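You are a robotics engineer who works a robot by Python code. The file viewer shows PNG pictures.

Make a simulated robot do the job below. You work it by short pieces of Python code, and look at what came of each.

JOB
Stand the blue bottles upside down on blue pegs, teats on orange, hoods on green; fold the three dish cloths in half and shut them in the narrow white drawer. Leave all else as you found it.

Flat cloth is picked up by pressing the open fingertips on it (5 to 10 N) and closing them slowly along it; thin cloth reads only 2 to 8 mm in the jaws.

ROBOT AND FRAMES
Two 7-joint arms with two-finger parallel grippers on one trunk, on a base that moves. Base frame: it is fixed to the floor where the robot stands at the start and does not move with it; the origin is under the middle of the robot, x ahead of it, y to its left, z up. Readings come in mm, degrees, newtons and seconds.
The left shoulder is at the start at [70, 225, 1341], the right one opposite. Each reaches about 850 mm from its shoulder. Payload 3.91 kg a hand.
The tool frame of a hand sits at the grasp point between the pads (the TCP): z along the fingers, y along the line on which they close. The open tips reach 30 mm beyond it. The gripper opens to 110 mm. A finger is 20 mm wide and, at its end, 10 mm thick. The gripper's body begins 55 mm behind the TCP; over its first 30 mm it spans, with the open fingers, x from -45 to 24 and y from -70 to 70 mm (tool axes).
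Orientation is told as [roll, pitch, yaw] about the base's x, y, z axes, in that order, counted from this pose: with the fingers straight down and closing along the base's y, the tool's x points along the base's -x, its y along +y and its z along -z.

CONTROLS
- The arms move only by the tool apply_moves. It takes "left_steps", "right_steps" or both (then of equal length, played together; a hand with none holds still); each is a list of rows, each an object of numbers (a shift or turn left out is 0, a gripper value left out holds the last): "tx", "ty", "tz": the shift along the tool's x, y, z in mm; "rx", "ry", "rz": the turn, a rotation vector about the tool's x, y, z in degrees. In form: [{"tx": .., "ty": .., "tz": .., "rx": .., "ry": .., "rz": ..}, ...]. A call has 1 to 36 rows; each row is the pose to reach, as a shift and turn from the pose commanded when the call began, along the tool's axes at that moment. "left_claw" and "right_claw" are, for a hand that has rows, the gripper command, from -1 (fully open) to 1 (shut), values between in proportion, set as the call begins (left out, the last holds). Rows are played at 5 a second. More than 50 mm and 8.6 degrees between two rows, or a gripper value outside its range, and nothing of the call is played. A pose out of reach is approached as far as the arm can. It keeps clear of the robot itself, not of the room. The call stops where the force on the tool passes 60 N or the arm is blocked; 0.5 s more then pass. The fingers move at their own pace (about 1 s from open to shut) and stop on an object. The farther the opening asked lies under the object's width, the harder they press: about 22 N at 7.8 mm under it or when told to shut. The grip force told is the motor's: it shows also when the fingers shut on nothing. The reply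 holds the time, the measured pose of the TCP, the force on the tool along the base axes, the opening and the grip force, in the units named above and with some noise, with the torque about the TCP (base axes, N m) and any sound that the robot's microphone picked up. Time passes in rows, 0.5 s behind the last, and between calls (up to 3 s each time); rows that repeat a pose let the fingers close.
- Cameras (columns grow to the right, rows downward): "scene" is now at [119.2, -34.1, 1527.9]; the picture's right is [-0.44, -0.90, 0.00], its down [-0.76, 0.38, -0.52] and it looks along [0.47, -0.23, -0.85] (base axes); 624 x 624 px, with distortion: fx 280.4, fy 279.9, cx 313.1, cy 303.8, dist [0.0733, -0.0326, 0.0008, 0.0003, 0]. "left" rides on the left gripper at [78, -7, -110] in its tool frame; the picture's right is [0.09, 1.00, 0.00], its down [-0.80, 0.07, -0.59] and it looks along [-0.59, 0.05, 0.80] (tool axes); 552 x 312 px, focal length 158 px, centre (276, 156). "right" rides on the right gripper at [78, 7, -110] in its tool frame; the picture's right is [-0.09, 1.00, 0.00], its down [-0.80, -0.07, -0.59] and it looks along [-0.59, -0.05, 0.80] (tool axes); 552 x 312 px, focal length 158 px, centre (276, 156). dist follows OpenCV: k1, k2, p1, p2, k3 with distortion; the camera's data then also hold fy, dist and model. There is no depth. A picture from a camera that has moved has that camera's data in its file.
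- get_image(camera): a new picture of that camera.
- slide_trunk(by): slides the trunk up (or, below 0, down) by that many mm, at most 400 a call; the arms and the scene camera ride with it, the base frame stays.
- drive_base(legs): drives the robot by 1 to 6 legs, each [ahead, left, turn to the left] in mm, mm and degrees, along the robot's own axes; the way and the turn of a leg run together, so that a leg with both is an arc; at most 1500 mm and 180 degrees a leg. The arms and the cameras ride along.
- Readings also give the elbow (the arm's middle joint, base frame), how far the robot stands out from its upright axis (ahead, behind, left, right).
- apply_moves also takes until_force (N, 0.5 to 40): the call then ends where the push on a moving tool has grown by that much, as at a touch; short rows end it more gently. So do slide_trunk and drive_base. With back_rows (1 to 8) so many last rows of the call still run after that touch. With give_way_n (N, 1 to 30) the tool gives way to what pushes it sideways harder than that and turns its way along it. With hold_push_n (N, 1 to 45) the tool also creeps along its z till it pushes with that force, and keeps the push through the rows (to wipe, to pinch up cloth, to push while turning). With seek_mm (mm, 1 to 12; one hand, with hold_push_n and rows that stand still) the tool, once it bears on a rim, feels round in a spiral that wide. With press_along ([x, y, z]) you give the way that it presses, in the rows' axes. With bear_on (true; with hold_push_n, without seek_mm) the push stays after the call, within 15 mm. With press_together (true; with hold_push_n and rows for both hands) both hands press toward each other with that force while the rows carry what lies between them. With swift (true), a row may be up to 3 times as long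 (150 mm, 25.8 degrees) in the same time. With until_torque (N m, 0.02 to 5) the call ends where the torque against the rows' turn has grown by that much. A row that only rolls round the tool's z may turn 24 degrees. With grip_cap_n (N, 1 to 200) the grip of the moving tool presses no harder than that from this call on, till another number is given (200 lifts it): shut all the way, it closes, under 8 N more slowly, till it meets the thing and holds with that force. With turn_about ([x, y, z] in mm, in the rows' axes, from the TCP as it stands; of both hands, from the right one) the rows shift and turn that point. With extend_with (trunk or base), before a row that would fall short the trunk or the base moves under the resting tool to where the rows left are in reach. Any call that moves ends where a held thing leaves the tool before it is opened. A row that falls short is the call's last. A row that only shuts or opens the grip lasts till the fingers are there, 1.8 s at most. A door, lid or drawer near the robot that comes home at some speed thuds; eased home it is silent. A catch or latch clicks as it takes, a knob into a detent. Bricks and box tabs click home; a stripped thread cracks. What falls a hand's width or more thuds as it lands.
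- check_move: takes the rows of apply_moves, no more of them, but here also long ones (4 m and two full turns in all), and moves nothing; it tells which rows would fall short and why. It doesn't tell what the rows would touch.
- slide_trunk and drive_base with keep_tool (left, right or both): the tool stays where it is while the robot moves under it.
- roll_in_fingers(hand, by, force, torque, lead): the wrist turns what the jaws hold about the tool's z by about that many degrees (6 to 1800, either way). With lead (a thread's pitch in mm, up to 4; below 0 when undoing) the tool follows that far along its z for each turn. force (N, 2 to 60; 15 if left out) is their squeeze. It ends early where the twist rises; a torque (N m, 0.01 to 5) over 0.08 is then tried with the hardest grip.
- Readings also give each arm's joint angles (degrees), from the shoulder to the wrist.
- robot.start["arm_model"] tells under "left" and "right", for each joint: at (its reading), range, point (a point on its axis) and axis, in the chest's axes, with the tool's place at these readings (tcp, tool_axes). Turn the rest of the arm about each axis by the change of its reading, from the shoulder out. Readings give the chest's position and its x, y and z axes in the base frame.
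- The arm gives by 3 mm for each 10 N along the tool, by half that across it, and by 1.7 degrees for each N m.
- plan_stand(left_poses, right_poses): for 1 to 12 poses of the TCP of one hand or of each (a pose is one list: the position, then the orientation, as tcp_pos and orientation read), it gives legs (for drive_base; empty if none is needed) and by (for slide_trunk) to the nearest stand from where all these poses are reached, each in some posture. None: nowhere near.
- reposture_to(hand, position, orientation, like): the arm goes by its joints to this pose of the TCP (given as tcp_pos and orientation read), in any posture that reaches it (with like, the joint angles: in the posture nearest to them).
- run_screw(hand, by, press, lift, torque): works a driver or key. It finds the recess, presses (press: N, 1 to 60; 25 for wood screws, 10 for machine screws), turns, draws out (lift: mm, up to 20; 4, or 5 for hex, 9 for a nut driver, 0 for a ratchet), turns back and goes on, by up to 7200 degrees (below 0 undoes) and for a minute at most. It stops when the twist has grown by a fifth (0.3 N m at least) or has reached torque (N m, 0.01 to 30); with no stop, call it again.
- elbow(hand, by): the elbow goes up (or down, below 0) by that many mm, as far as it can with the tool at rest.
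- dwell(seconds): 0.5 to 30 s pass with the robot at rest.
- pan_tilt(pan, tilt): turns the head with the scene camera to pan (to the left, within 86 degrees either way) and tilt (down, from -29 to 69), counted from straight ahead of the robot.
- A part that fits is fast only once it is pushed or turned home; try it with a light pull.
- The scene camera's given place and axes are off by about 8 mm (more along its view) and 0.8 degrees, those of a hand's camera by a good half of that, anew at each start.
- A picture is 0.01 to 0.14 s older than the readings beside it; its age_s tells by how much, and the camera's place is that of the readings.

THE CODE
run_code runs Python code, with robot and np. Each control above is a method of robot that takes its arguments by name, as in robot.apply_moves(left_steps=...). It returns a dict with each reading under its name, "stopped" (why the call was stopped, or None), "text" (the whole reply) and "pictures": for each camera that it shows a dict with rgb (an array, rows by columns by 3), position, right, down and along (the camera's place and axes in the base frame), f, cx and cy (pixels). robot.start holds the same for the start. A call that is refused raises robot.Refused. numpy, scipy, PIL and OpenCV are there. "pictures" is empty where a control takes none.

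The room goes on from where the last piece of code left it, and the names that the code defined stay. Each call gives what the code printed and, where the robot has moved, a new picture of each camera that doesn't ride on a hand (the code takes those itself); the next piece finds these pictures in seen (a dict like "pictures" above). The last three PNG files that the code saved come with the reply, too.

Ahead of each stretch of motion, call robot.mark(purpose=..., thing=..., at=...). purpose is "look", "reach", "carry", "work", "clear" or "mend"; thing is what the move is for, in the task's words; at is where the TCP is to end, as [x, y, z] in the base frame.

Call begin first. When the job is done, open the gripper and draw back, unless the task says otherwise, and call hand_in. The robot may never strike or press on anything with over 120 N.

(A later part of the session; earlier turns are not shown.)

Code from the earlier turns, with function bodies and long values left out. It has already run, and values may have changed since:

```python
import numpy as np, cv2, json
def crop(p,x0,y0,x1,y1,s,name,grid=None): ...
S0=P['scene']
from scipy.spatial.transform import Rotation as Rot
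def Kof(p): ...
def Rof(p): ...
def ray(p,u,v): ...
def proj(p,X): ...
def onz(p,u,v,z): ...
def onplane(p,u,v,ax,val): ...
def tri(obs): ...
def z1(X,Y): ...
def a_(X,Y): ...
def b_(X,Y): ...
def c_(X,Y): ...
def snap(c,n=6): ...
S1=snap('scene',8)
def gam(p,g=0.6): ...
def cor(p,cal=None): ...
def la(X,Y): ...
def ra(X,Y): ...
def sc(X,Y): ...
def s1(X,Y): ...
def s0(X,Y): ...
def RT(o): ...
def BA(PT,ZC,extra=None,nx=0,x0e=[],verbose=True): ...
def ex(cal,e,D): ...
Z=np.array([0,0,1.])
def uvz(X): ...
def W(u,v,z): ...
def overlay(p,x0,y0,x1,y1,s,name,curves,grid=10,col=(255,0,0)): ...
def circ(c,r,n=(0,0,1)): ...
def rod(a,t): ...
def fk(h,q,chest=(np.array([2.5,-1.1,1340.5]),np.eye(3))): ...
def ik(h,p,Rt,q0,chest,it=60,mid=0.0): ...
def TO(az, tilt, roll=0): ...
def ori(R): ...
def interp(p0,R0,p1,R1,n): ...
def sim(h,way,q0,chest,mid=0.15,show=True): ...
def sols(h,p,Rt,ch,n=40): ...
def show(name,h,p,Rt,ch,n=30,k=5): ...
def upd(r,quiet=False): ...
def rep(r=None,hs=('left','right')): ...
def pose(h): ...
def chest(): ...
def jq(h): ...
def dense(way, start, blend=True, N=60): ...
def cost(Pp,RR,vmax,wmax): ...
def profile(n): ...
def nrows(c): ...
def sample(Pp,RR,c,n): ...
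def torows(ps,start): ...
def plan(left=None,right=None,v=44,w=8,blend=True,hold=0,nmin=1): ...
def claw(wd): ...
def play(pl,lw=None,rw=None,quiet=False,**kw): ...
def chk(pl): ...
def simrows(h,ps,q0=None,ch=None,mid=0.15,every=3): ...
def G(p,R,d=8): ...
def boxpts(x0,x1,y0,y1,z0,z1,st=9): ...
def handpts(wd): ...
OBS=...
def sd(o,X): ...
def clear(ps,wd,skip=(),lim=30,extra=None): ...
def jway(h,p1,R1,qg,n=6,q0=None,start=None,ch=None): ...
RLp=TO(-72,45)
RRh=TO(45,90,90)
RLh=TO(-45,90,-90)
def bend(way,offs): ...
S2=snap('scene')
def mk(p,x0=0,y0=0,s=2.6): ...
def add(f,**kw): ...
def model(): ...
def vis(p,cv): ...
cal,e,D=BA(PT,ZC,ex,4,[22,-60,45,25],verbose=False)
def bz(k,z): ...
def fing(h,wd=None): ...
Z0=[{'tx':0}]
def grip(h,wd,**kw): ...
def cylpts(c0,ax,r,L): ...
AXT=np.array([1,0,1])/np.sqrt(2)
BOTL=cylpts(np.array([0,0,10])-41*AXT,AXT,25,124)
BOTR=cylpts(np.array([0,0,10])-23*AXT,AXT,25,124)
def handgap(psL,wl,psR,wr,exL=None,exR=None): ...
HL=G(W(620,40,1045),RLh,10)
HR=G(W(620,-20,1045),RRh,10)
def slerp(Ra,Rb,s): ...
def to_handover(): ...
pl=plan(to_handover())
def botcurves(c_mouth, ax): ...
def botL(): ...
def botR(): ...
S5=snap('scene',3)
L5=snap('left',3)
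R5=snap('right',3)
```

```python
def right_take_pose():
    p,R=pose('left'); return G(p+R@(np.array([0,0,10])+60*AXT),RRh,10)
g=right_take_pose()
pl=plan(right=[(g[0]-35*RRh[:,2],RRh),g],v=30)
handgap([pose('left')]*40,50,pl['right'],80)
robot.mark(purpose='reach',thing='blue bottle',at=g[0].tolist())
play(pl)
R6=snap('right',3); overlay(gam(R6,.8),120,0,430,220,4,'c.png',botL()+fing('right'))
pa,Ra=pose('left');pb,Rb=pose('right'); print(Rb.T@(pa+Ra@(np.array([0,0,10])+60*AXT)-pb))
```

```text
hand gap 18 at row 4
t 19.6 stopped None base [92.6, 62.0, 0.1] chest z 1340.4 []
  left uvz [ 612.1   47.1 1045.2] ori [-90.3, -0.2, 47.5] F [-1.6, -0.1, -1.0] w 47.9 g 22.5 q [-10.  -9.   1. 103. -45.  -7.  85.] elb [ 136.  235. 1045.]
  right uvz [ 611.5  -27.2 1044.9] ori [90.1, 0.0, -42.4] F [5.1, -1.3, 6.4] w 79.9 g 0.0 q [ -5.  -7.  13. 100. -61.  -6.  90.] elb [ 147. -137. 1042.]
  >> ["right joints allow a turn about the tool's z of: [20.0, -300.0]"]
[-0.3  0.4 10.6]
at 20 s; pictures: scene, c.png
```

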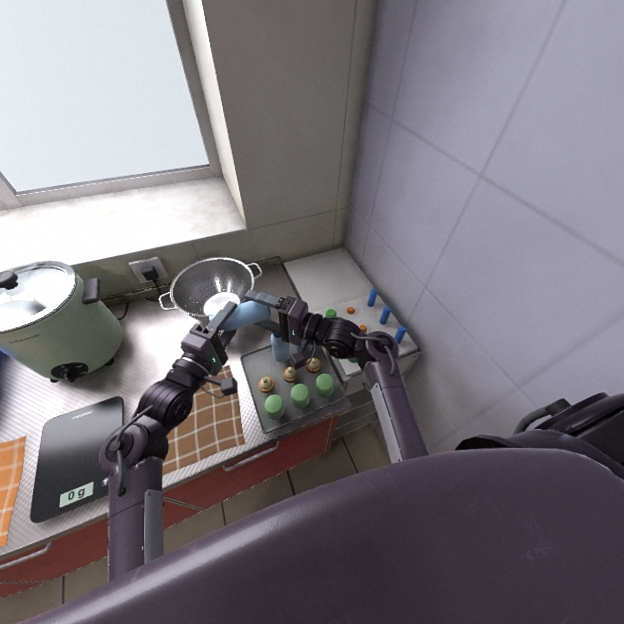

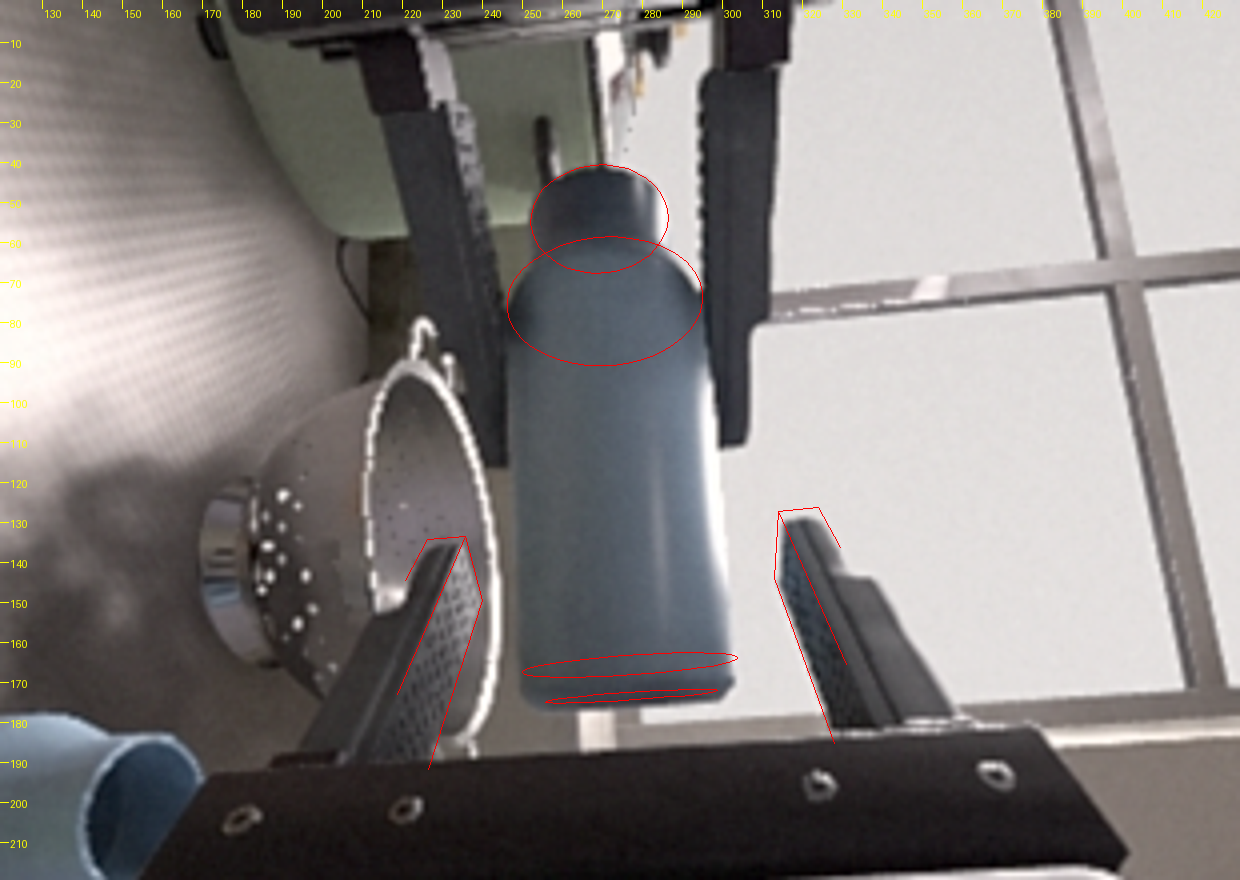

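```python
grip('right',36); robot.mark(purpose='clear',thing='blue bottle',at=pose('left')[0].tolist()); grip('left',80); rep()
OBS.pop('botL'); OBS['counter']=('box',[418,1000,-182,3000,0,800]); OBS['cab']=('box',[482,1000,-455,-195,0,815]); OBS['tray']=('box',[432,665,-172,50,0,812]); OBS['wall']=('plane',-461.)
for k in ['blue1 top','blue2 top','blue3 top']: u,v,z=uvz(D[k]); OBS[k[:5]]=('cyl',[u,v,11,815,884])
RRp=TO(-45,45)
def to_peg(k,zm=903):
    p,R=pose('right'); u,v,z=uvz(p); g=G(bz(k,zm+101),RRp,10); ug,vg,zg=uvz(g[0])
    return [(W(u+2,v-35,z+3),slerp(R,RRp,.03)),(W(u*.6+ug*.4,-215,1058),slerp(R,RRp,.5)),(W(ug-4,vg+35,zg+22),slerp(R,RRp,.9)),g]
def to_prepick(k):
    p,R=pose('left'); g=G(bz(k,888),RLp,10); pre=g[0]+W(-20,58,78)
    return [(p-45*R[:,2],R),(W(585,uvz(p)[1]+30,1030),slerp(R,RLp,.45)),(pre,RLp)]
pl=plan(to_prepick('botM'),to_peg('blue3 top'))
for h in pl: simrows(h,pl[h],mid=.03)
clear(pl['left'],80,lim=50); clear(pl['right'],50,extra=BOTR,lim=50); handgap(pl['left'],80,pl['right'],50,None,BOTR); chk(pl)
```

```text
t 21.7 stopped None base [92.6, 62.0, 0.1] chest z 1340.4 []
  left uvz [ 612.5   47.2 1044.6] ori [-90.3, -0.1, 47.5] F [-1.4, -0.7, -0.2] w 79.9 g 0.0 q [-10.  -9.   1. 102. -45.  -7.  85.] elb [ 137.  235. 1045.]
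  right uvz [ 612.1  -26.9 1045.7] ori [89.6, 0.0, -42.4] F [5.3, -1.3, 5.6] w 47.5 g 21.7 q [ -5.  -7.  13. 100. -61.  -7.  90.] elb [ 147. -137. 1042.]
  >> ['left_mean force: [-1.42, -0.97, 0.12]', 'right_mean force: [5.4, -1.23, 5.78]', "left joints allow a turn about the tool's z of: [300.0, 0.0]"]
0 [ 600.4   59.3 1044.6] [-12.  -4.  -1. 105. -42.  -5.  89.] dq 5 err 0 elb [ 128.  260. 1044.] wr [ 466.  194. 1044.]
3 [ 581.4   78.8 1041.9] [-10.  11.  -5. 107. -44.  -0.  87.] dq 5 err 0 elb [ 141.  337. 1047.] wr [ 468.  231. 1052.]
6 [ 583.8   77.8 1034. ] [ -1.  23. -11. 104. -48.   0.  78.] dq 4 err 0 elb [ 192.  392. 1062.] wr [ 498.  244. 1069.]
9 [ 587.    71.4 1022. ] [ 10.  31. -21. 102. -51.  -2.  68.] dq 4 err 0 elb [ 244.  424. 1087.] wr [ 526.  238. 1090.]
12 [ 591.9   43.7 1001. ] [ 24.  32. -35.  98. -53. -10.  57.] dq 5 err 0 elb [ 298.  424. 1108.] wr [ 546.  197. 1104.]
15 [597.5   7.3 976.1] [ 35.  28. -49.  92. -53. -19.  46.] dq 4 err 0 elb [ 346.  399. 1125.] wr [ 556.  138. 1108.]
16 [598.2   2.9 973.1] [ 37.  27. -51.  91. -53. -20.  45.] dq 2 err 0 elb [ 351.  396. 1128.] wr [ 557.  131. 1107.]
0 [ 612.8  -41.5 1047. ] [ -5.  -2.  10. 101. -58.  -5.  94.] dq 6 err 0 elb [ 146. -165. 1040.] wr [ 478. -175. 1052.]
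3 [ 620.5 -117.9 1053.1] [ -5.  13.  10. 109. -53. -15. 104.] dq 5 err 0 elb [ 144. -239. 1048.] wr [ 475. -230. 1104.]
6 [ 631.7 -179.4 1057.3] [ -1.  23.   9. 112. -53. -32. 110.] dq 6 err 0 elb [ 163. -288. 1065.] wr [ 484. -250. 1154.]
9 [ 646.6 -246.5 1056.5] [  7.  29.   6. 110. -57. -49. 111.] dq 5 err 0 elb [ 196. -321. 1085.] wr [ 508. -265. 1185.]
12 [ 667.5 -318.9 1043.5] [ 14.  34.  -1. 101. -50. -64. 102.] dq 5 err 0 elb [ 223. -341. 1104.] wr [ 547. -280. 1185.]
15 [ 678.6 -383.7 1016.3] [ 21.  44. -18.  92. -31. -70.  92.] dq 6 err 0 elb [ 239. -377. 1141.] wr [ 581. -294. 1152.]
16 [ 679.2 -390.9 1011.1] [ 22.  45. -21.  90. -29. -70.  91.] dq 3 err 0 elb [ 241. -380. 1145.] wr [ 584. -296. 1145.]
clearance {'botM': (41, 16)}
clearance {'botR': (41, 7), 'wall': (25, 16), 'blue3': (24, 16), 'blue2': (45, 16)}
hand gap 15 at row 0
17 rows: every row is in reach
at 22 s; pictures: scene
```

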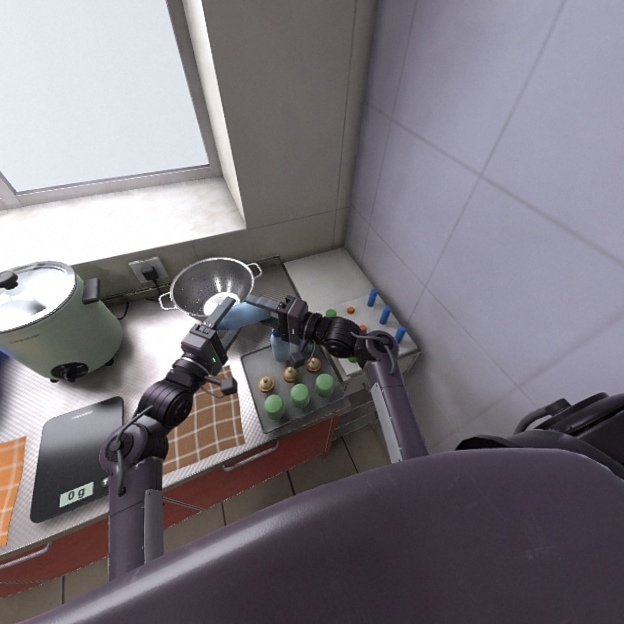

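```python
def mixTO(a,b,s,s2=None,s3=None):
    a=np.array(a,float);b=np.array(b,float); f=np.array([s,s if s2 is None else s2,s if s3 is None else s3]); return TO(*(a+(b-a)*f))
AH=(45,90,90); AP=(-45,45,0)
def to_peg(k,zm=903):
    p,R=pose('right'); u,v,z=uvz(p); g=G(bz(k,zm+101),RRp,10); ug,vg,zg=uvz(g[0])
    return [(W(u+8,v-35,z+3),mixTO(AH,AP,.09,.03,.03)),(W(u+22+.15*(ug-680),-140,1056),mixTO(AH,AP,.33,.2,.25)),(W(u+35+.45*(ug-680),-245,1058),mixTO(AH,AP,.62,.48,.55)),(W(ug+.1*(680-ug)-8,vg+48,zg+28),mixTO(AH,AP,.88,.82,.87)),g]
pl=plan(to_prepick('botM'),to_peg('blue3 top'))
simrows('right',pl['right'],mid=.03)
clear(pl['left'],80,lim=50); clear(pl['right'],50,extra=BOTR,lim=50); handgap(pl['left'],80,pl['right'],50,None,BOTR); chk(pl)
```

```text
0 [ 615.2  -40.  1046.8] [ -6.  -3.  10. 101. -55.  -5.  92.] dq 6 err 0 elb [ 141. -156. 1041.] wr [ 475. -168. 1049.]
3 [ 628.4 -105.5 1053.4] [-12.   3.   6. 111. -34. -12.  85.] dq 7 err 0 elb [ 110. -185. 1044.] wr [ 458. -187. 1075.]
6 [ 637.4 -167.3 1056.8] [-14.   8.   2. 116. -14. -24.  72.] dq 6 err 0 elb [ 101. -208. 1047.] wr [ 455. -196. 1101.]
9 [ 645.6 -237.5 1058. ] [-10.  14.  -4. 116.   8. -39.  54.] dq 9 err 0 elb [ 120. -239. 1050.] wr [ 470. -211. 1127.]
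12 [ 662.8 -308.1 1048.9] [  2.  23.  -8. 109.  20. -58.  41.] dq 6 err 0 elb [ 175. -284. 1064.] wr [ 518. -241. 1152.]
15 [ 677.9 -381.7 1017.3] [ 13.  27. -10.  94.  20. -71.  35.] dq 5 err 0 elb [ 227. -308. 1084.] wr [ 577. -288. 1148.]
16 [ 679.2 -390.9 1011.1] [ 14.  27. -10.  91.  20. -72.  34.] dq 2 err 0 elb [ 232. -309. 1086.] wr [ 584. -296. 1145.]
clearance {'botM': (41, 16)}
clearance {'blue3': (24, 16), 'wall': (25, 16), 'blue2': (45, 16)}
hand gap 15 at row 0
17 rows: every row is in reach
at 22 s; pictures: scene
```

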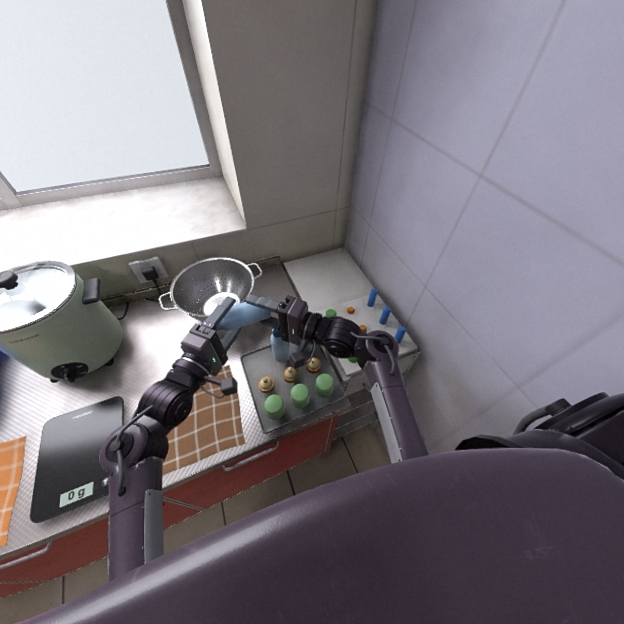

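```python
robot.mark(purpose='carry',thing='blue bottle',at=pl['right'][-1][0].tolist())
play(pl)
S7=snap('scene',4);L7=snap('left',3);R7=snap('right',6)
def pegs():
    cv=[]
    for k in ['blue1 top','blue2 top','blue3 top']: cv+=[circ(bz(k,816),10.5),circ(bz(k,880),10.5)]
    for k in ['gr1','gr2','gr3']: cv+=[circ(bz(k,816),16),circ(bz(k,840),16)]
    for k in ['or1','or2','or3']: cv+=[circ(bz(k,816),11.5),D[k]]
    return cv
overlay(S7,300,230,460,390,7,'a.png',botR()+pegs())
overlay(gam(R7,.8),150,0,410,200,5,'c.png',botR()+fing('right',50)+vis(R7,pegs()))
overlay(L7,0,0,552,312,2.6,'b.png',vis(L7,model()),20)
```

```text
t 26.1 stopped None base [92.6, 62.0, 0.1] chest z 1340.9 []
  left uvz [598.1   2.4 973.2] ori [0.1, -44.8, -69.6] F [-1.0, -0.1, 0.4] w 79.9 g 0.1 q [ 26.  18. -33.  90. -62. -31.  35.] elb [ 316.  356. 1088.]
  right uvz [ 677.8 -391.6 1009.9] ori [0.6, -45.2, -43.3] F [4.1, 2.0, 1.4] w 47.5 g 22.2 q [ 15.  17.  -6.  90.  40. -67.   8.] elb [ 242. -261. 1069.]
  >> ["left joints allow a turn about the tool's z of: [270.0, -140.0]", "right joints allow a turn about the tool's z of: [90.0, -350.0]"]
at 26 s; pictures: scene, a.png, c.png, b.png
```

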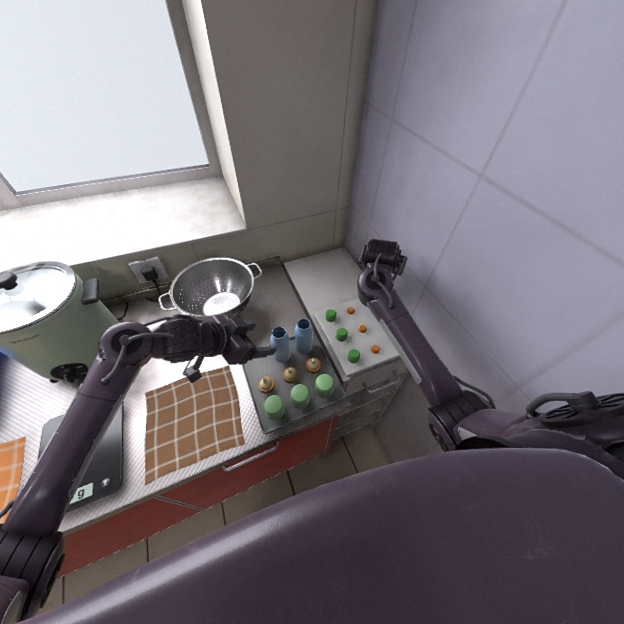

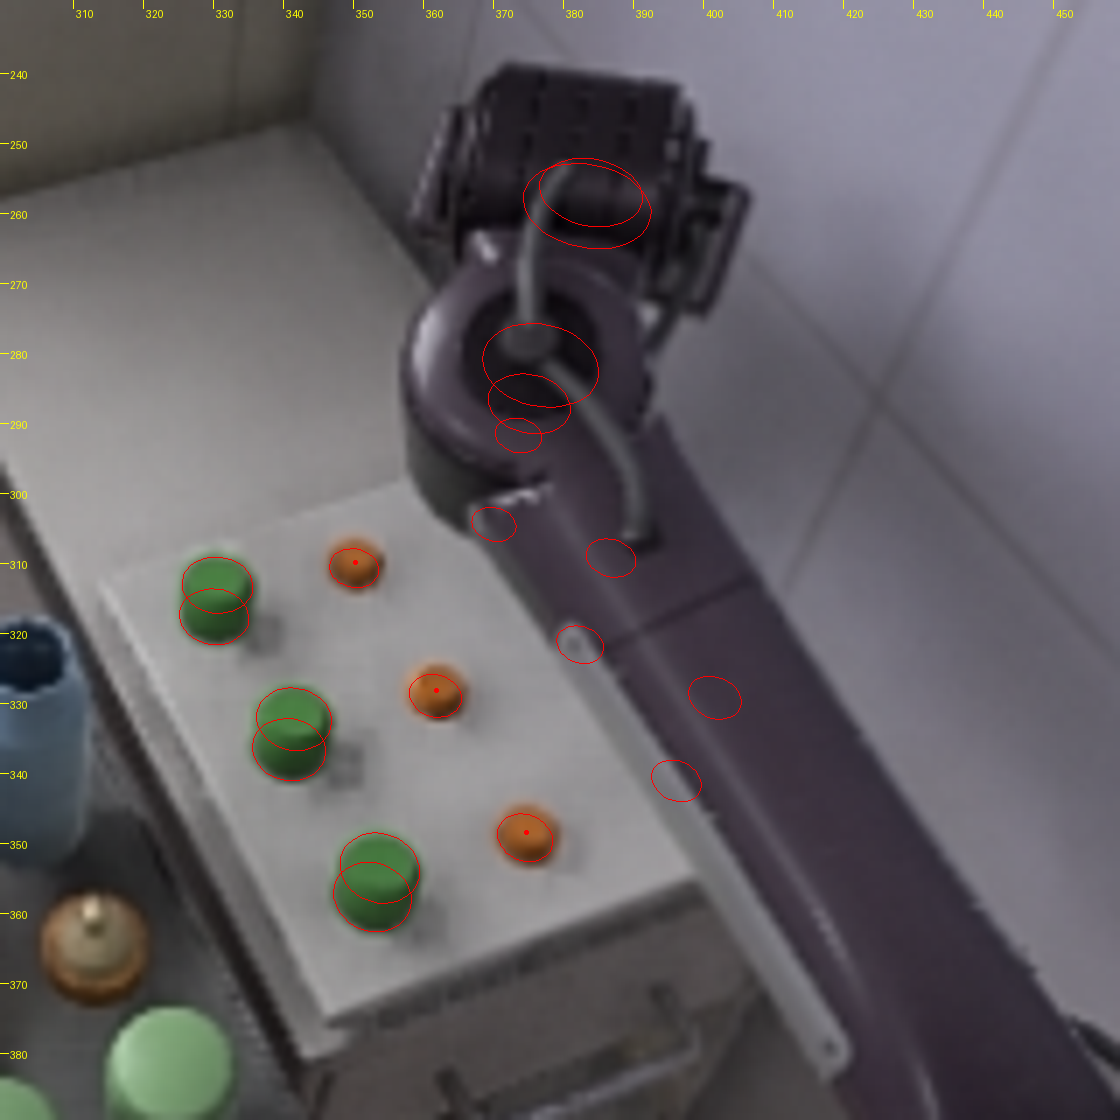

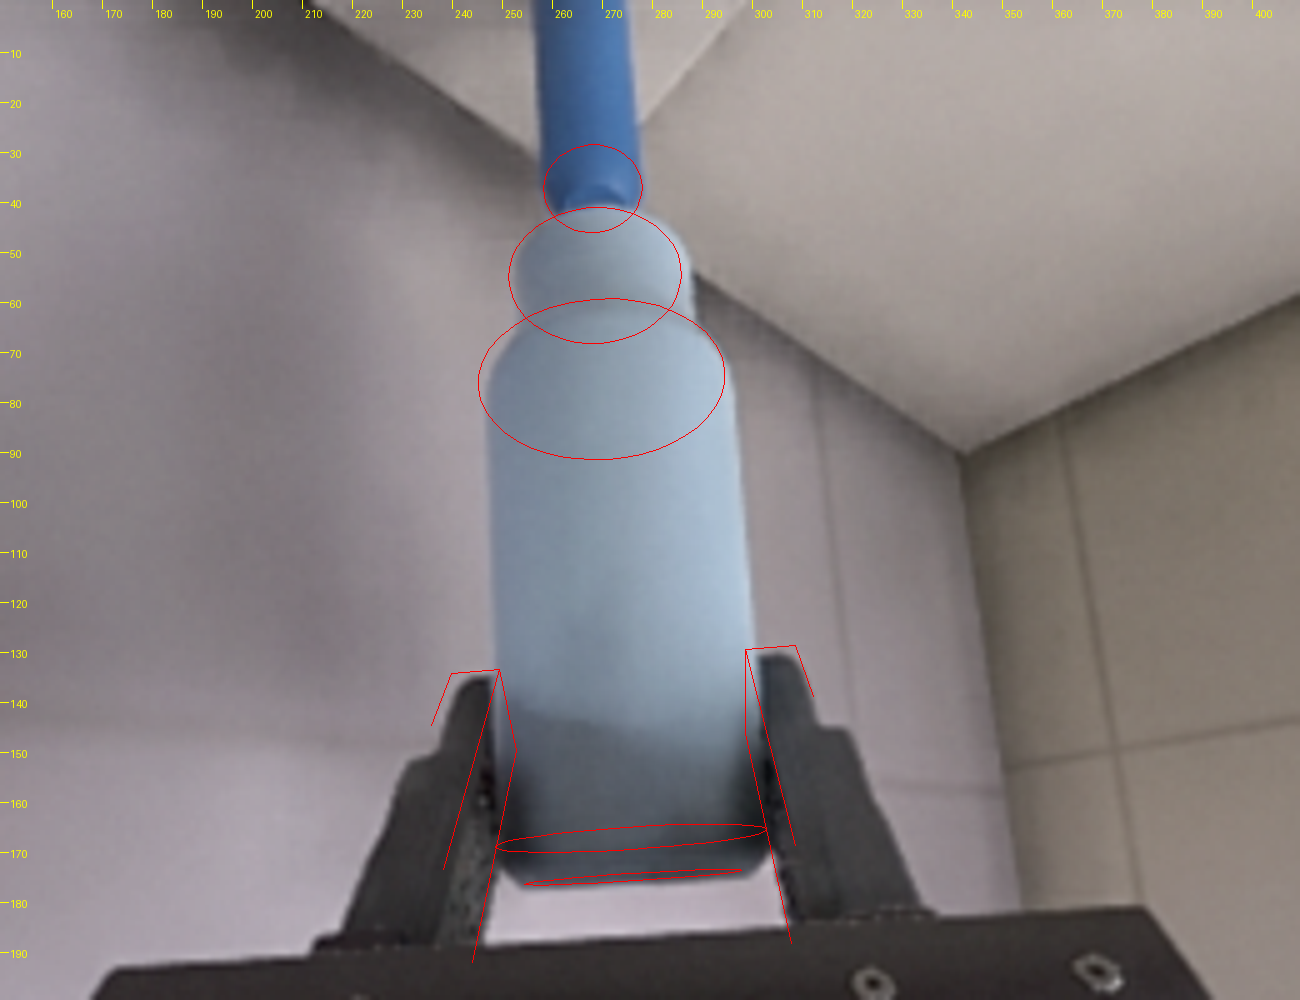

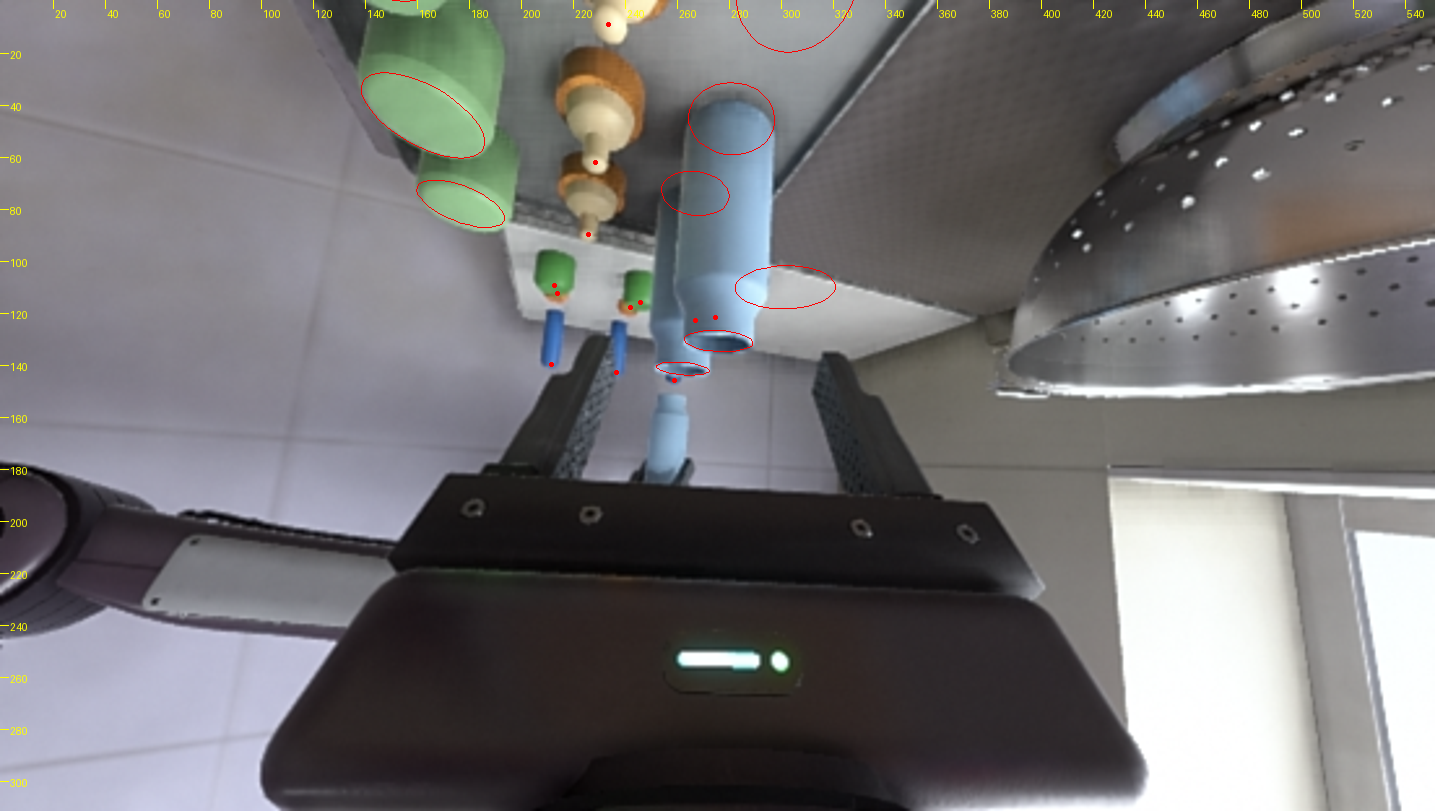

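```python
from scipy.ndimage import map_coordinates, gaussian_filter
def sil(q,c,ax,prof,n=48):
    # outline samples (pixel, normal) of a body of revolution; prof=[(s,r),...]
    from scipy.spatial import ConvexHull
    import shapely
def outline(q,c,ax,prof):
    ax=np.array(ax,float)/np.linalg.norm(ax); S=8
    rings=[proj(q,circ(np.array(c)+s*ax,r,ax)) for s,r in prof]
    A=np.vstack(rings); lo=np.floor(A.min(0))-3; hi=np.ceil(A.max(0))+3
    m=np.zeros((int((hi-lo)[1]*S),int((hi-lo)[0]*S)),np.uint8)
    for a,b in zip(rings[:-1],rings[1:]):
        cv2.fillConvexPoly(m,cv2.convexHull(np.round((np.vstack([a,b])-lo)*S).astype(np.int32)),255)
    return m,lo,S
def sdf_img(q,c,ax,prof):
    m,lo,S=outline(q,c,ax,prof); m=cv2.copyMakeBorder(m,64,64,64,64,cv2.BORDER_CONSTANT); lo=lo-64/S
    d=(cv2.distanceTransform(255-m,cv2.DIST_L2,5)-cv2.distanceTransform(m,cv2.DIST_L2,5))/S
    return gaussian_filter(d,2),lo,S,m
def edges(p,c,ax,prof,win=3.0,keep=None,minG=6):
    q=cor(p); d,lo,S,m=sdf_img(q,c,ax,prof); ct=max(cv2.findContours(m,cv2.RETR_EXTERNAL,cv2.CHAIN_APPROX_NONE)[0],key=len)[::12,0]
    gy,gx=np.gradient(gaussian_filter(d,4)); im=gaussian_filter(p['rgb'].astype(float),(.6,.6,0)); out=[]
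    t=np.arange(-win-1,win+1.01,.2)
    for x,y in ct:
        n=np.array([gx[y,x],gy[y,x]]); n/=np.linalg.norm(n)+1e-9; P0=lo+np.array([x,y])/S
        if P0[0]<4 or P0[1]<4 or P0[0]>im.shape[1]-5 or P0[1]>im.shape[0]-5: continue
        if keep and not keep(P0): continue
        L=P0+np.outer(t,n); col=np.stack([map_coordinates(im[...,k],[L[:,1],L[:,0]],order=1) for k in range(3)],1)
        g=np.linalg.norm(col[10:]-col[:-10],axis=1); i=np.argmax(g)
        if 0<i<len(g)-1 and g[i]>minG*2: out.append(L[i+5])
    return np.array(out)
def fitrev(views,make,x0,sig,prof,win=3.0,it=2):
    # views: [(picture,keep)], make(x)->(c,ax)
    x=np.array(x0,float)
    for k in range(it):
        E=[edges(p,*make(x),prof,win if k==0 else 1.8,keep) for p,keep in views]
        def f(y):
            res=[(y-x0)/np.array(sig)]
            for (p,_),e in zip(views,E):
                if len(e)==0: continue
                d,lo,S,_m=sdf_img(cor(p),*make(y),prof); uv=(e-lo)*S
                res.append(map_coordinates(d,[uv[:,1],uv[:,0]],order=1,mode='nearest')/0.5)
            return np.concatenate(res)
        for j in range(4):
            r0=f(x); J=np.stack([(f(x+h)-f(x-h))/(2*.7) for h in .7*np.eye(len(x))],1); w=1/np.sqrt(1+r0**2); w[:len(x)]=1
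            x=x-np.linalg.lstsq(J*w[:,None],r0*w,rcond=None)[0]
    return x,np.median(np.abs(r0))*.5,[len(e) for e in E]
PB=[(0,18.2),(14,18.2),(25,25),(120.5,25),(124,21.5)]
PPEG=[(0,10.8),(63,10.8),(67,7)]
def inhandR(R7):
    p,R=pose('right'); N=np.array([1,0,-1])/np.sqrt(2); Y=np.array([0,1.,0])
    def make(x):
        m=np.array([0,0,10])+(101+x[4])*AXT+x[0]*Y+x[1]*N; g=np.array([0,0,10])+x[2]*Y+x[3]*N; a=(g-m)/np.linalg.norm(g-m)
        return p+R@m,R@a
    x,e,n=fitrev([(R7,lambda P:P[1]<125 or P[1]>169)],make,np.zeros(5),[3,2,1,1.5,1.5],PB); print('in hand (mouth y,n; grip y,n; len)',x,'res %.2f'%e,n)
    c,a=make(x); return R.T@(c-p),R.T@a
mt,at=inhandR(R7)
x,e,n=fitrev([(R7,lambda P:P[1]<38),(S2,None),(S1,None),(S0,None)],lambda x:(bz('blue3 top',815)+W(*x),Z),np.zeros(3),[2,2,1],PPEG,2); print('peg',x,e,n)
p,R=pose('right'); print('mouth',uvz(p+R@mt),'axis',np.round(R@at,3),'peg',uvz(D['blue3 top']))
overlay(gam(L7,.8),225,115,295,195,14,'b.png',botcurves(p+R@mt,R@at)+pegs())
```

```text
in hand (mouth y,n; grip y,n; len) [ 1.8  1.3  0.8 -2.4 -0.8] res 0.30 [165]
peg [ 1.6 -1.7 -1. ] 0.2534172534942627 [46, 27, 40, 29]
mouth [ 683.9 -394.2  902.7] axis [ 0. -0.  1.] peg [ 684.2 -395.9  880.9]
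at 26 s; pictures: b.png
```

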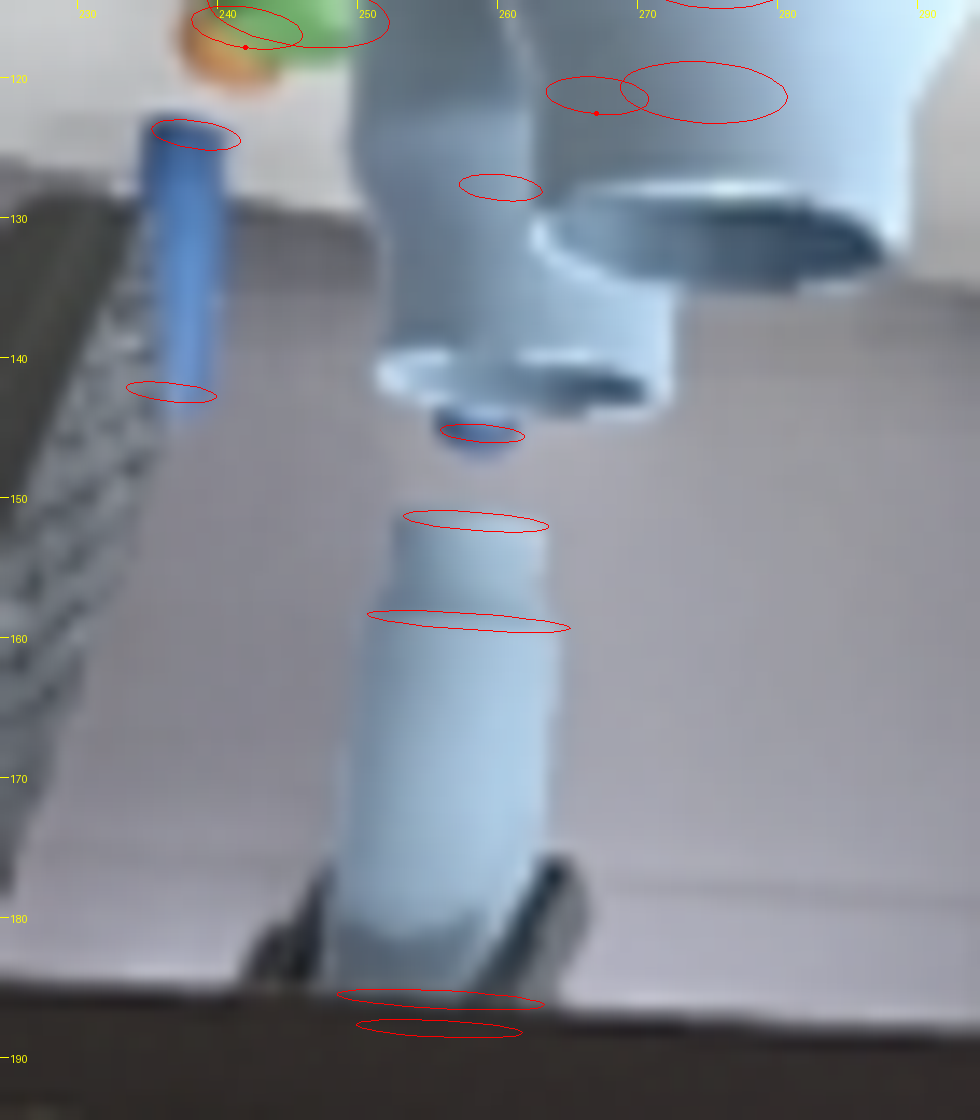

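```python
PEG={'blue3 top':W(685.2,-397,0),'blue2 top':W(608,-397.2,0),'blue1 top':W(530.4,-397.2,0)}
def put_plan(k,my,zend,left=None):
    mt=np.array([0,my,10])+100.5*AXT
    def at_(z): return (PEG[k]+z*Z-RRp@mt,RRp)
    p,R=pose('right'); z0=(p+R@mt)[2]
    ps=[at_(z) for z in [z0-8]+list(np.linspace(z0-8,zend+5,7)[1:])+[zend]]
    pl={'right':ps}
    if left:
        Pp,RR=dense(left,pose('left')); c=cost(Pp,RR,30,8); l=sample(Pp,RR,c,len(ps)-1); pl['left']=l+[l[-1]]
    return pl
def left_in(k):
    g=G(bz(k,888),RLp,10); return [(g[0]-45*RLp[:,2]+8*Z,RLp),g]
pl=put_plan('blue3 top',1.8,812,left_in('botM'))
clear(pl['right'],50,lim=40); clear(pl['left'],80,lim=40)
robot.mark(purpose='carry',thing='blue bottle',at=pl['right'][-1][0].tolist())
play(pl,until_force=7)
p,R=pose('right'); print('mouth',uvz(p+R@(np.array([0,1.8,10])+100.5*AXT)))
R8=snap('right',4);L8=snap('left',3)
overlay(gam(R8,.8),100,0,450,200,4,'c.png',botR()+vis(R8,pegs()))
overlay(L8,100,0,450,200,4,'b.png',vis(L8,model())+fing('left'),20)
```

```text
clearance {'wall': (23, 7), 'blue3': (15, 7)}
clearance {'botM': (14, 6), 'botR': (22, 6), 'teatM': (39, 6)}
t 31.6 stopped None base [92.6, 62.0, 0.1] chest z 1340.9 []
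  left uvz [618.1 -54.9 895.2] ori [0.1, -44.9, -69.5] F [-0.9, 1.5, 0.1] w 79.9 g 0.0 q [ 29.   9. -41.  70. -47. -27.  21.] elb [ 329.  306. 1086.]
  right uvz [ 679.1 -392.9  921.1] ori [-0.4, -45.2, -42.1] F [4.7, 0.7, 5.4] w 47.5 g 21.7 q [ 13.  11.  -2.  79.  32. -53.  12.] elb [ 235. -233. 1059.]
  >> ["left joints allow a turn about the tool's z of: [270.0, -80.0]", "right joints allow a turn about the tool's z of: [70.0, -350.0]"]
mouth [ 685.3 -397.3  813.5]
at 32 s; pictures: scene, c.png, b.png
```

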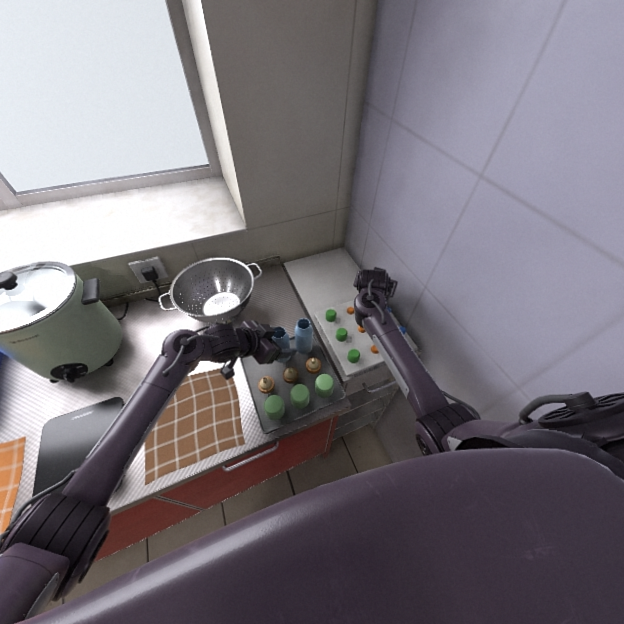

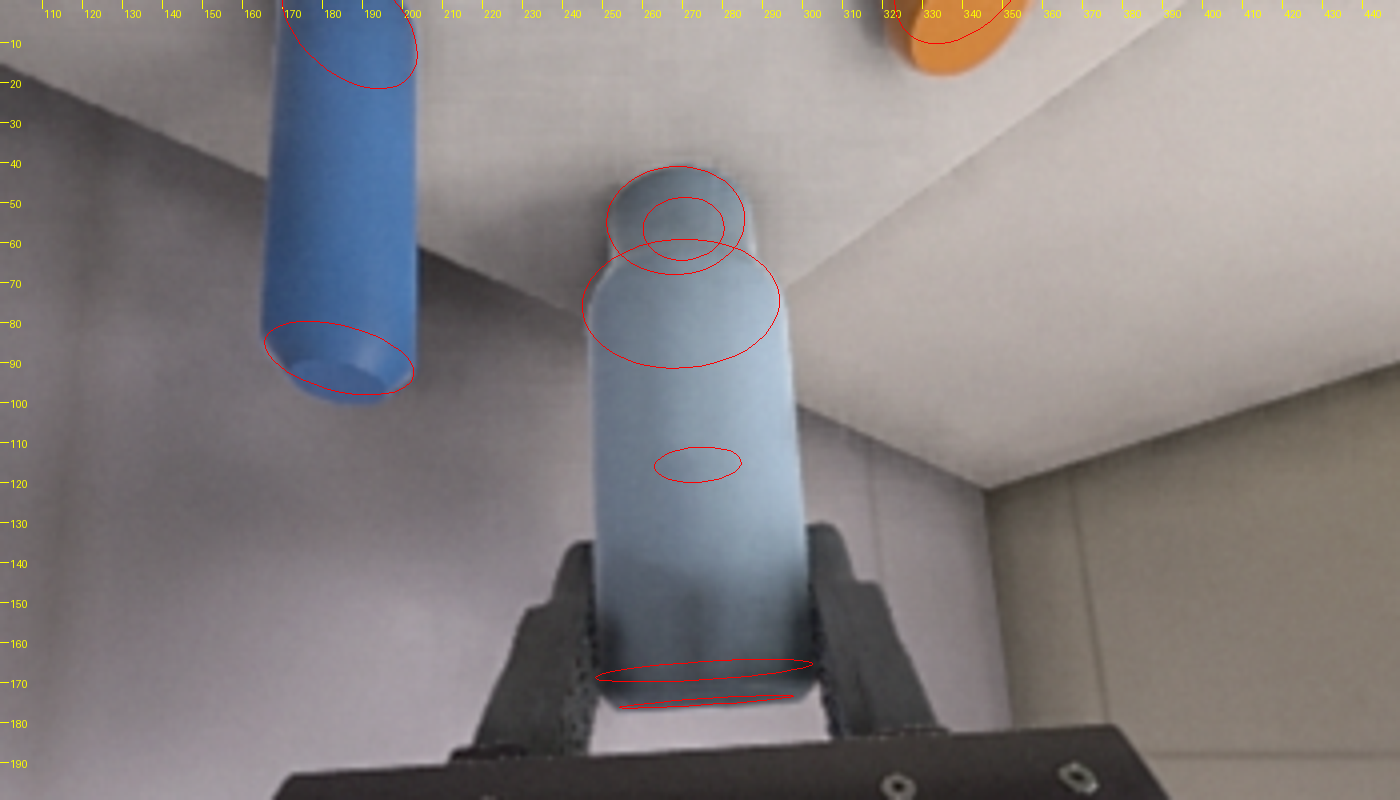

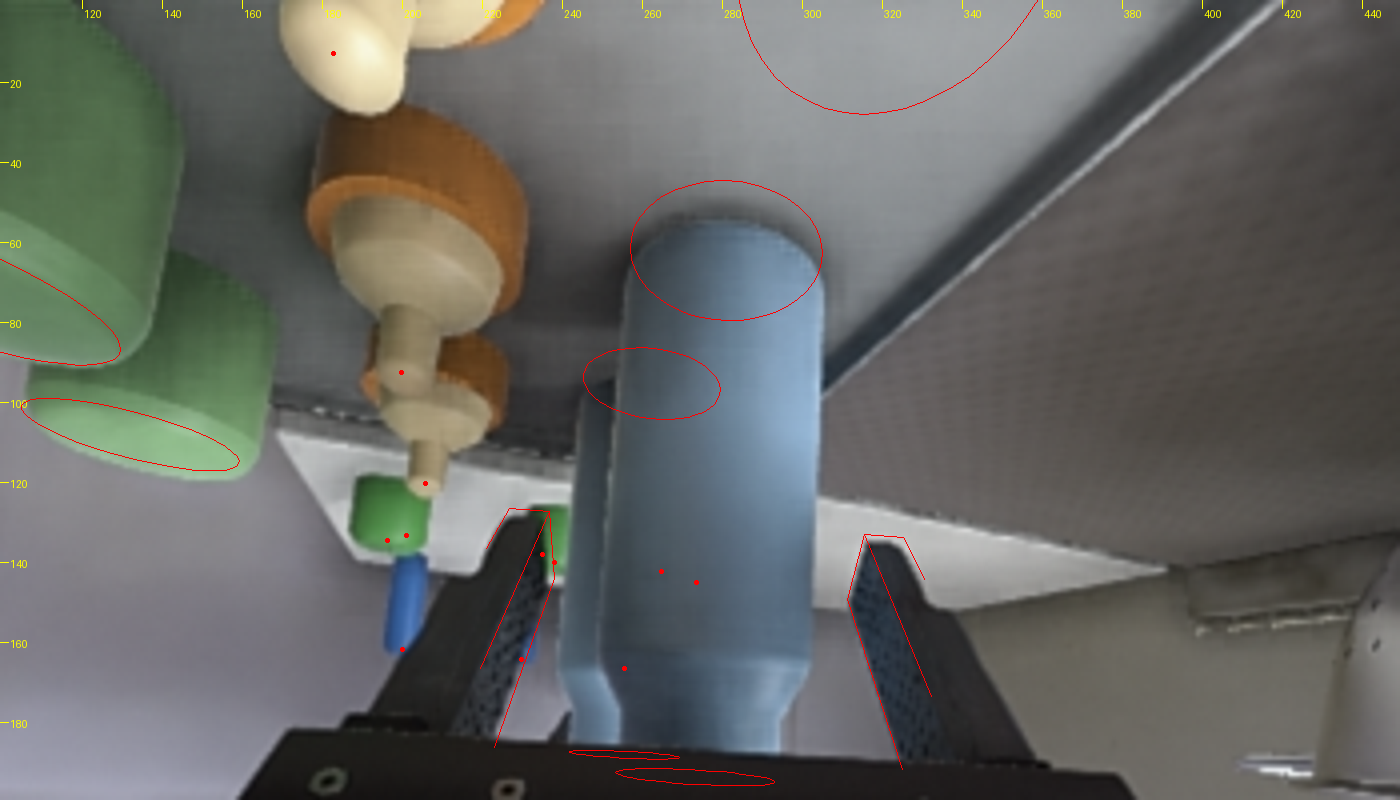

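```python
robot.mark(purpose='clear',thing='blue bottle',at=pose('right')[0].tolist())
upd(robot.apply_moves(left_steps=Z0,right_steps=Z0,left_claw=claw(36),right_claw=claw(64)))
OBS.pop('botM'); OBS['blue3']=('cyl',[685,-397,25,814,938])
def right_back(final=True):
    p,R=pose('right'); u,v,z=uvz(p); a=p-55*R[:,2]+8*Z; ua,va,za=uvz(a)
    w=[(a,R),(W(ua*.6+.4*590,-290,1022),mixTO(AH,AP,.68,.62,.68)),(W(575,-190,1045),mixTO(AH,AP,.33,.25,.3)),(HR[0]-85*RRh[:,2],RRh)]
    if final: w+=[(HR[0]-35*RRh[:,2],RRh),HR]
    return w
def both_to_handover():
    pr=plan(right=right_back())['right']; l=plan(to_handover())['left']
    n=max(len(pr),len(l)+3)
    if n>len(pr): pr=plan(right=right_back(),nmin=n)['right']
    return {'left':l+[l[-1]]*(n-len(l)),'right':pr}
pl=both_to_handover()
simrows('right',pl['right'],mid=.03)
clear(pl['left'],50,lim=50,extra=BOTL); clear(pl['right'],64,lim=50); handgap(pl['left'],50,pl['right'],64,BOTL); handgap(pl['left'],50,pl['right'][:-4],64,BOTL); chk(pl)
R9=snap('right',2);overlay(gam(R9,.8),100,0,450,200,4,'c.png',botR()+vis(R9,pegs()))
```

```text
t 32.8 stopped None base [92.6, 62.0, 0.1] chest z 1340.9 []
  left uvz [618.8 -54.7 895.3] ori [-0.5, -45.1, -69.2] F [-1.3, 1.6, -0.3] w 47.9 g 21.7 q [ 29.   9. -41.  70. -48. -26.  21.] elb [ 330.  305. 1087.]
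  right uvz [ 678.8 -392.6  919.4] ori [-0.4, -45.1, -42.1] F [3.6, 1.0, 3.4] w 64.4 g 0.1 q [ 13.  11.  -1.  79.  32. -53.  12.] elb [ 234. -232. 1059.]
  >> ['left_mean force: [-1.21, 1.17, -0.28]', 'right_mean force: [3.99, 1.39, 3.6]', "left joints allow a turn about the tool's z of: [270.0, -80.0]", "right joints allow a turn about the tool's z of: [70.0, -350.0]"]
0 [ 670.9 -385.9  932.5] [ 12.  12.  -3.  82.  34. -55.  12.] dq 3 err 0 elb [ 230. -237. 1058.] wr [ 576. -290. 1067.]
3 [ 639.3 -333.1  996.7] [ -1.   9.   0. 105.  28. -56.  15.] dq 9 err 0 elb [ 169. -216. 1044.] wr [ 512. -258. 1116.]
6 [ 621.3 -277.6 1026.4] [-13.   3.   9. 117.  -2. -41.  39.] dq 11 err 0 elb [ 106. -186. 1045.] wr [ 455. -244. 1112.]
9 [ 589.5 -222.5 1041.9] [-21.   5.  14. 122. -26. -25.  68.] dq 8 err 0 elb [  62. -197. 1056.] wr [ 410. -244. 1102.]
12 [ 567.4 -166.4 1045. ] [-24.   9.  14. 120. -37.  -8.  86.] dq 7 err 0 elb [  48. -216. 1064.] wr [ 395. -240. 1078.]
15 [ 553.9 -108.5 1045. ] [-20.  13.  10. 114. -47.   5. 100.] dq 5 err 0 elb [  68. -239. 1061.] wr [ 409. -231. 1055.]
18 [ 604.1  -35.9 1045. ] [ -8.  11.  -2. 103. -43.   4. 101.] dq 4 err 0 elb [ 130. -228. 1047.] wr [ 470. -170. 1045.]
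19 [ 612.9  -27.1 1045. ] [ -6.  11.  -4. 102. -42.   4. 101.] dq 2 err 0 elb [ 140. -227. 1046.] wr [ 479. -161. 1045.]
clearance {'counter': (22, 0), 'tray': (10, 0), 'botR': (18, 0), 'teatM': (25, 0)}
clearance {'wall': (25, 0), 'blue2': (44, 0), 'blue3': (5, 0), 'botR': (48, 19)}
hand gap 7 at row 18
hand gap 49 at row 15
20 rows: every row is in reach
at 33 s; pictures: scene, c.png
```

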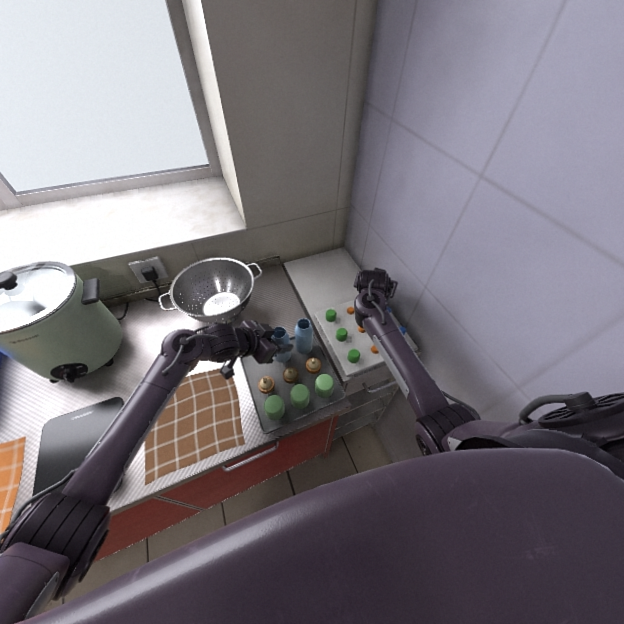

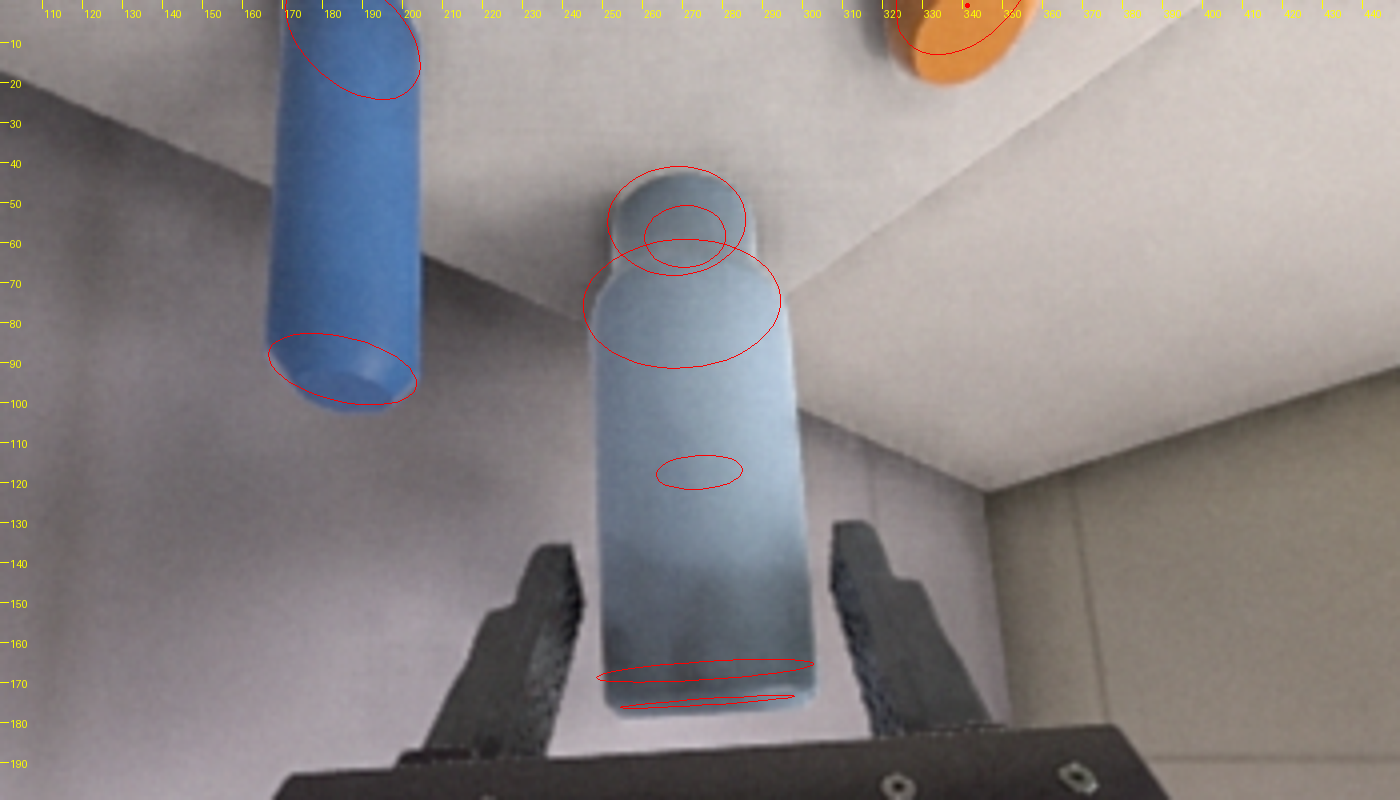

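```python
REF={'left':(W(618.5,-54.8,895.2),RT([0.0,-45.0,-69.5]))}
def play(pl,lw=None,rw=None,quiet=False,check=False,**kw):
    a={h+'_steps':torows(ps,REF.get(h) or pose(h)) for h,ps in pl.items()}
    if check:
        t=robot.check_move(**a)['text']; assert 'every row is in reach' in t,t
    if lw is not None: a['left_claw']=claw(lw)
    if rw is not None: a['right_claw']=claw(rw)
    r=robot.apply_moves(**a,**kw)
    for h in pl: REF.pop(h,None)
    return upd(r,quiet)
robot.mark(purpose='carry',thing='blue bottle',at=HL[0].tolist())
play(pl,rw=74)
pa,Ra=pose('left');pb,Rb=pose('right'); print(Rb.T@(pa+Ra@(np.array([0,0,10])+60*AXT)-pb))
R6=snap('right',3); overlay(gam(R6,.8),120,0,430,220,4,'c.png',botL()+fing('right'))
```

```text
t 37.9 stopped None base [92.6, 62.0, 0.1] chest z 1340.6 []
  left uvz [ 612.5   47.5 1045.3] ori [-90.2, 0.1, 47.6] F [-1.0, -0.9, 0.5] w 47.9 g 21.9 q [-10.  -9.   1. 103. -45.  -7.  85.] elb [ 136.  233. 1046.]
  right uvz [ 612.7  -27.9 1047. ] ori [90.2, 0.0, -42.4] F [4.4, -0.2, 5.5] w 74.2 g 0.0 q [ -5.  -6.  12. 100. -60.  -6.  91.] elb [ 147. -144. 1041.]
  >> ["left joints allow a turn about the tool's z of: [300.0, 0.0]", "right joints allow a turn about the tool's z of: [20.0, -300.0]"]
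[ 0.9 -1.5 10.8]
at 38 s; pictures: scene, c.png
```

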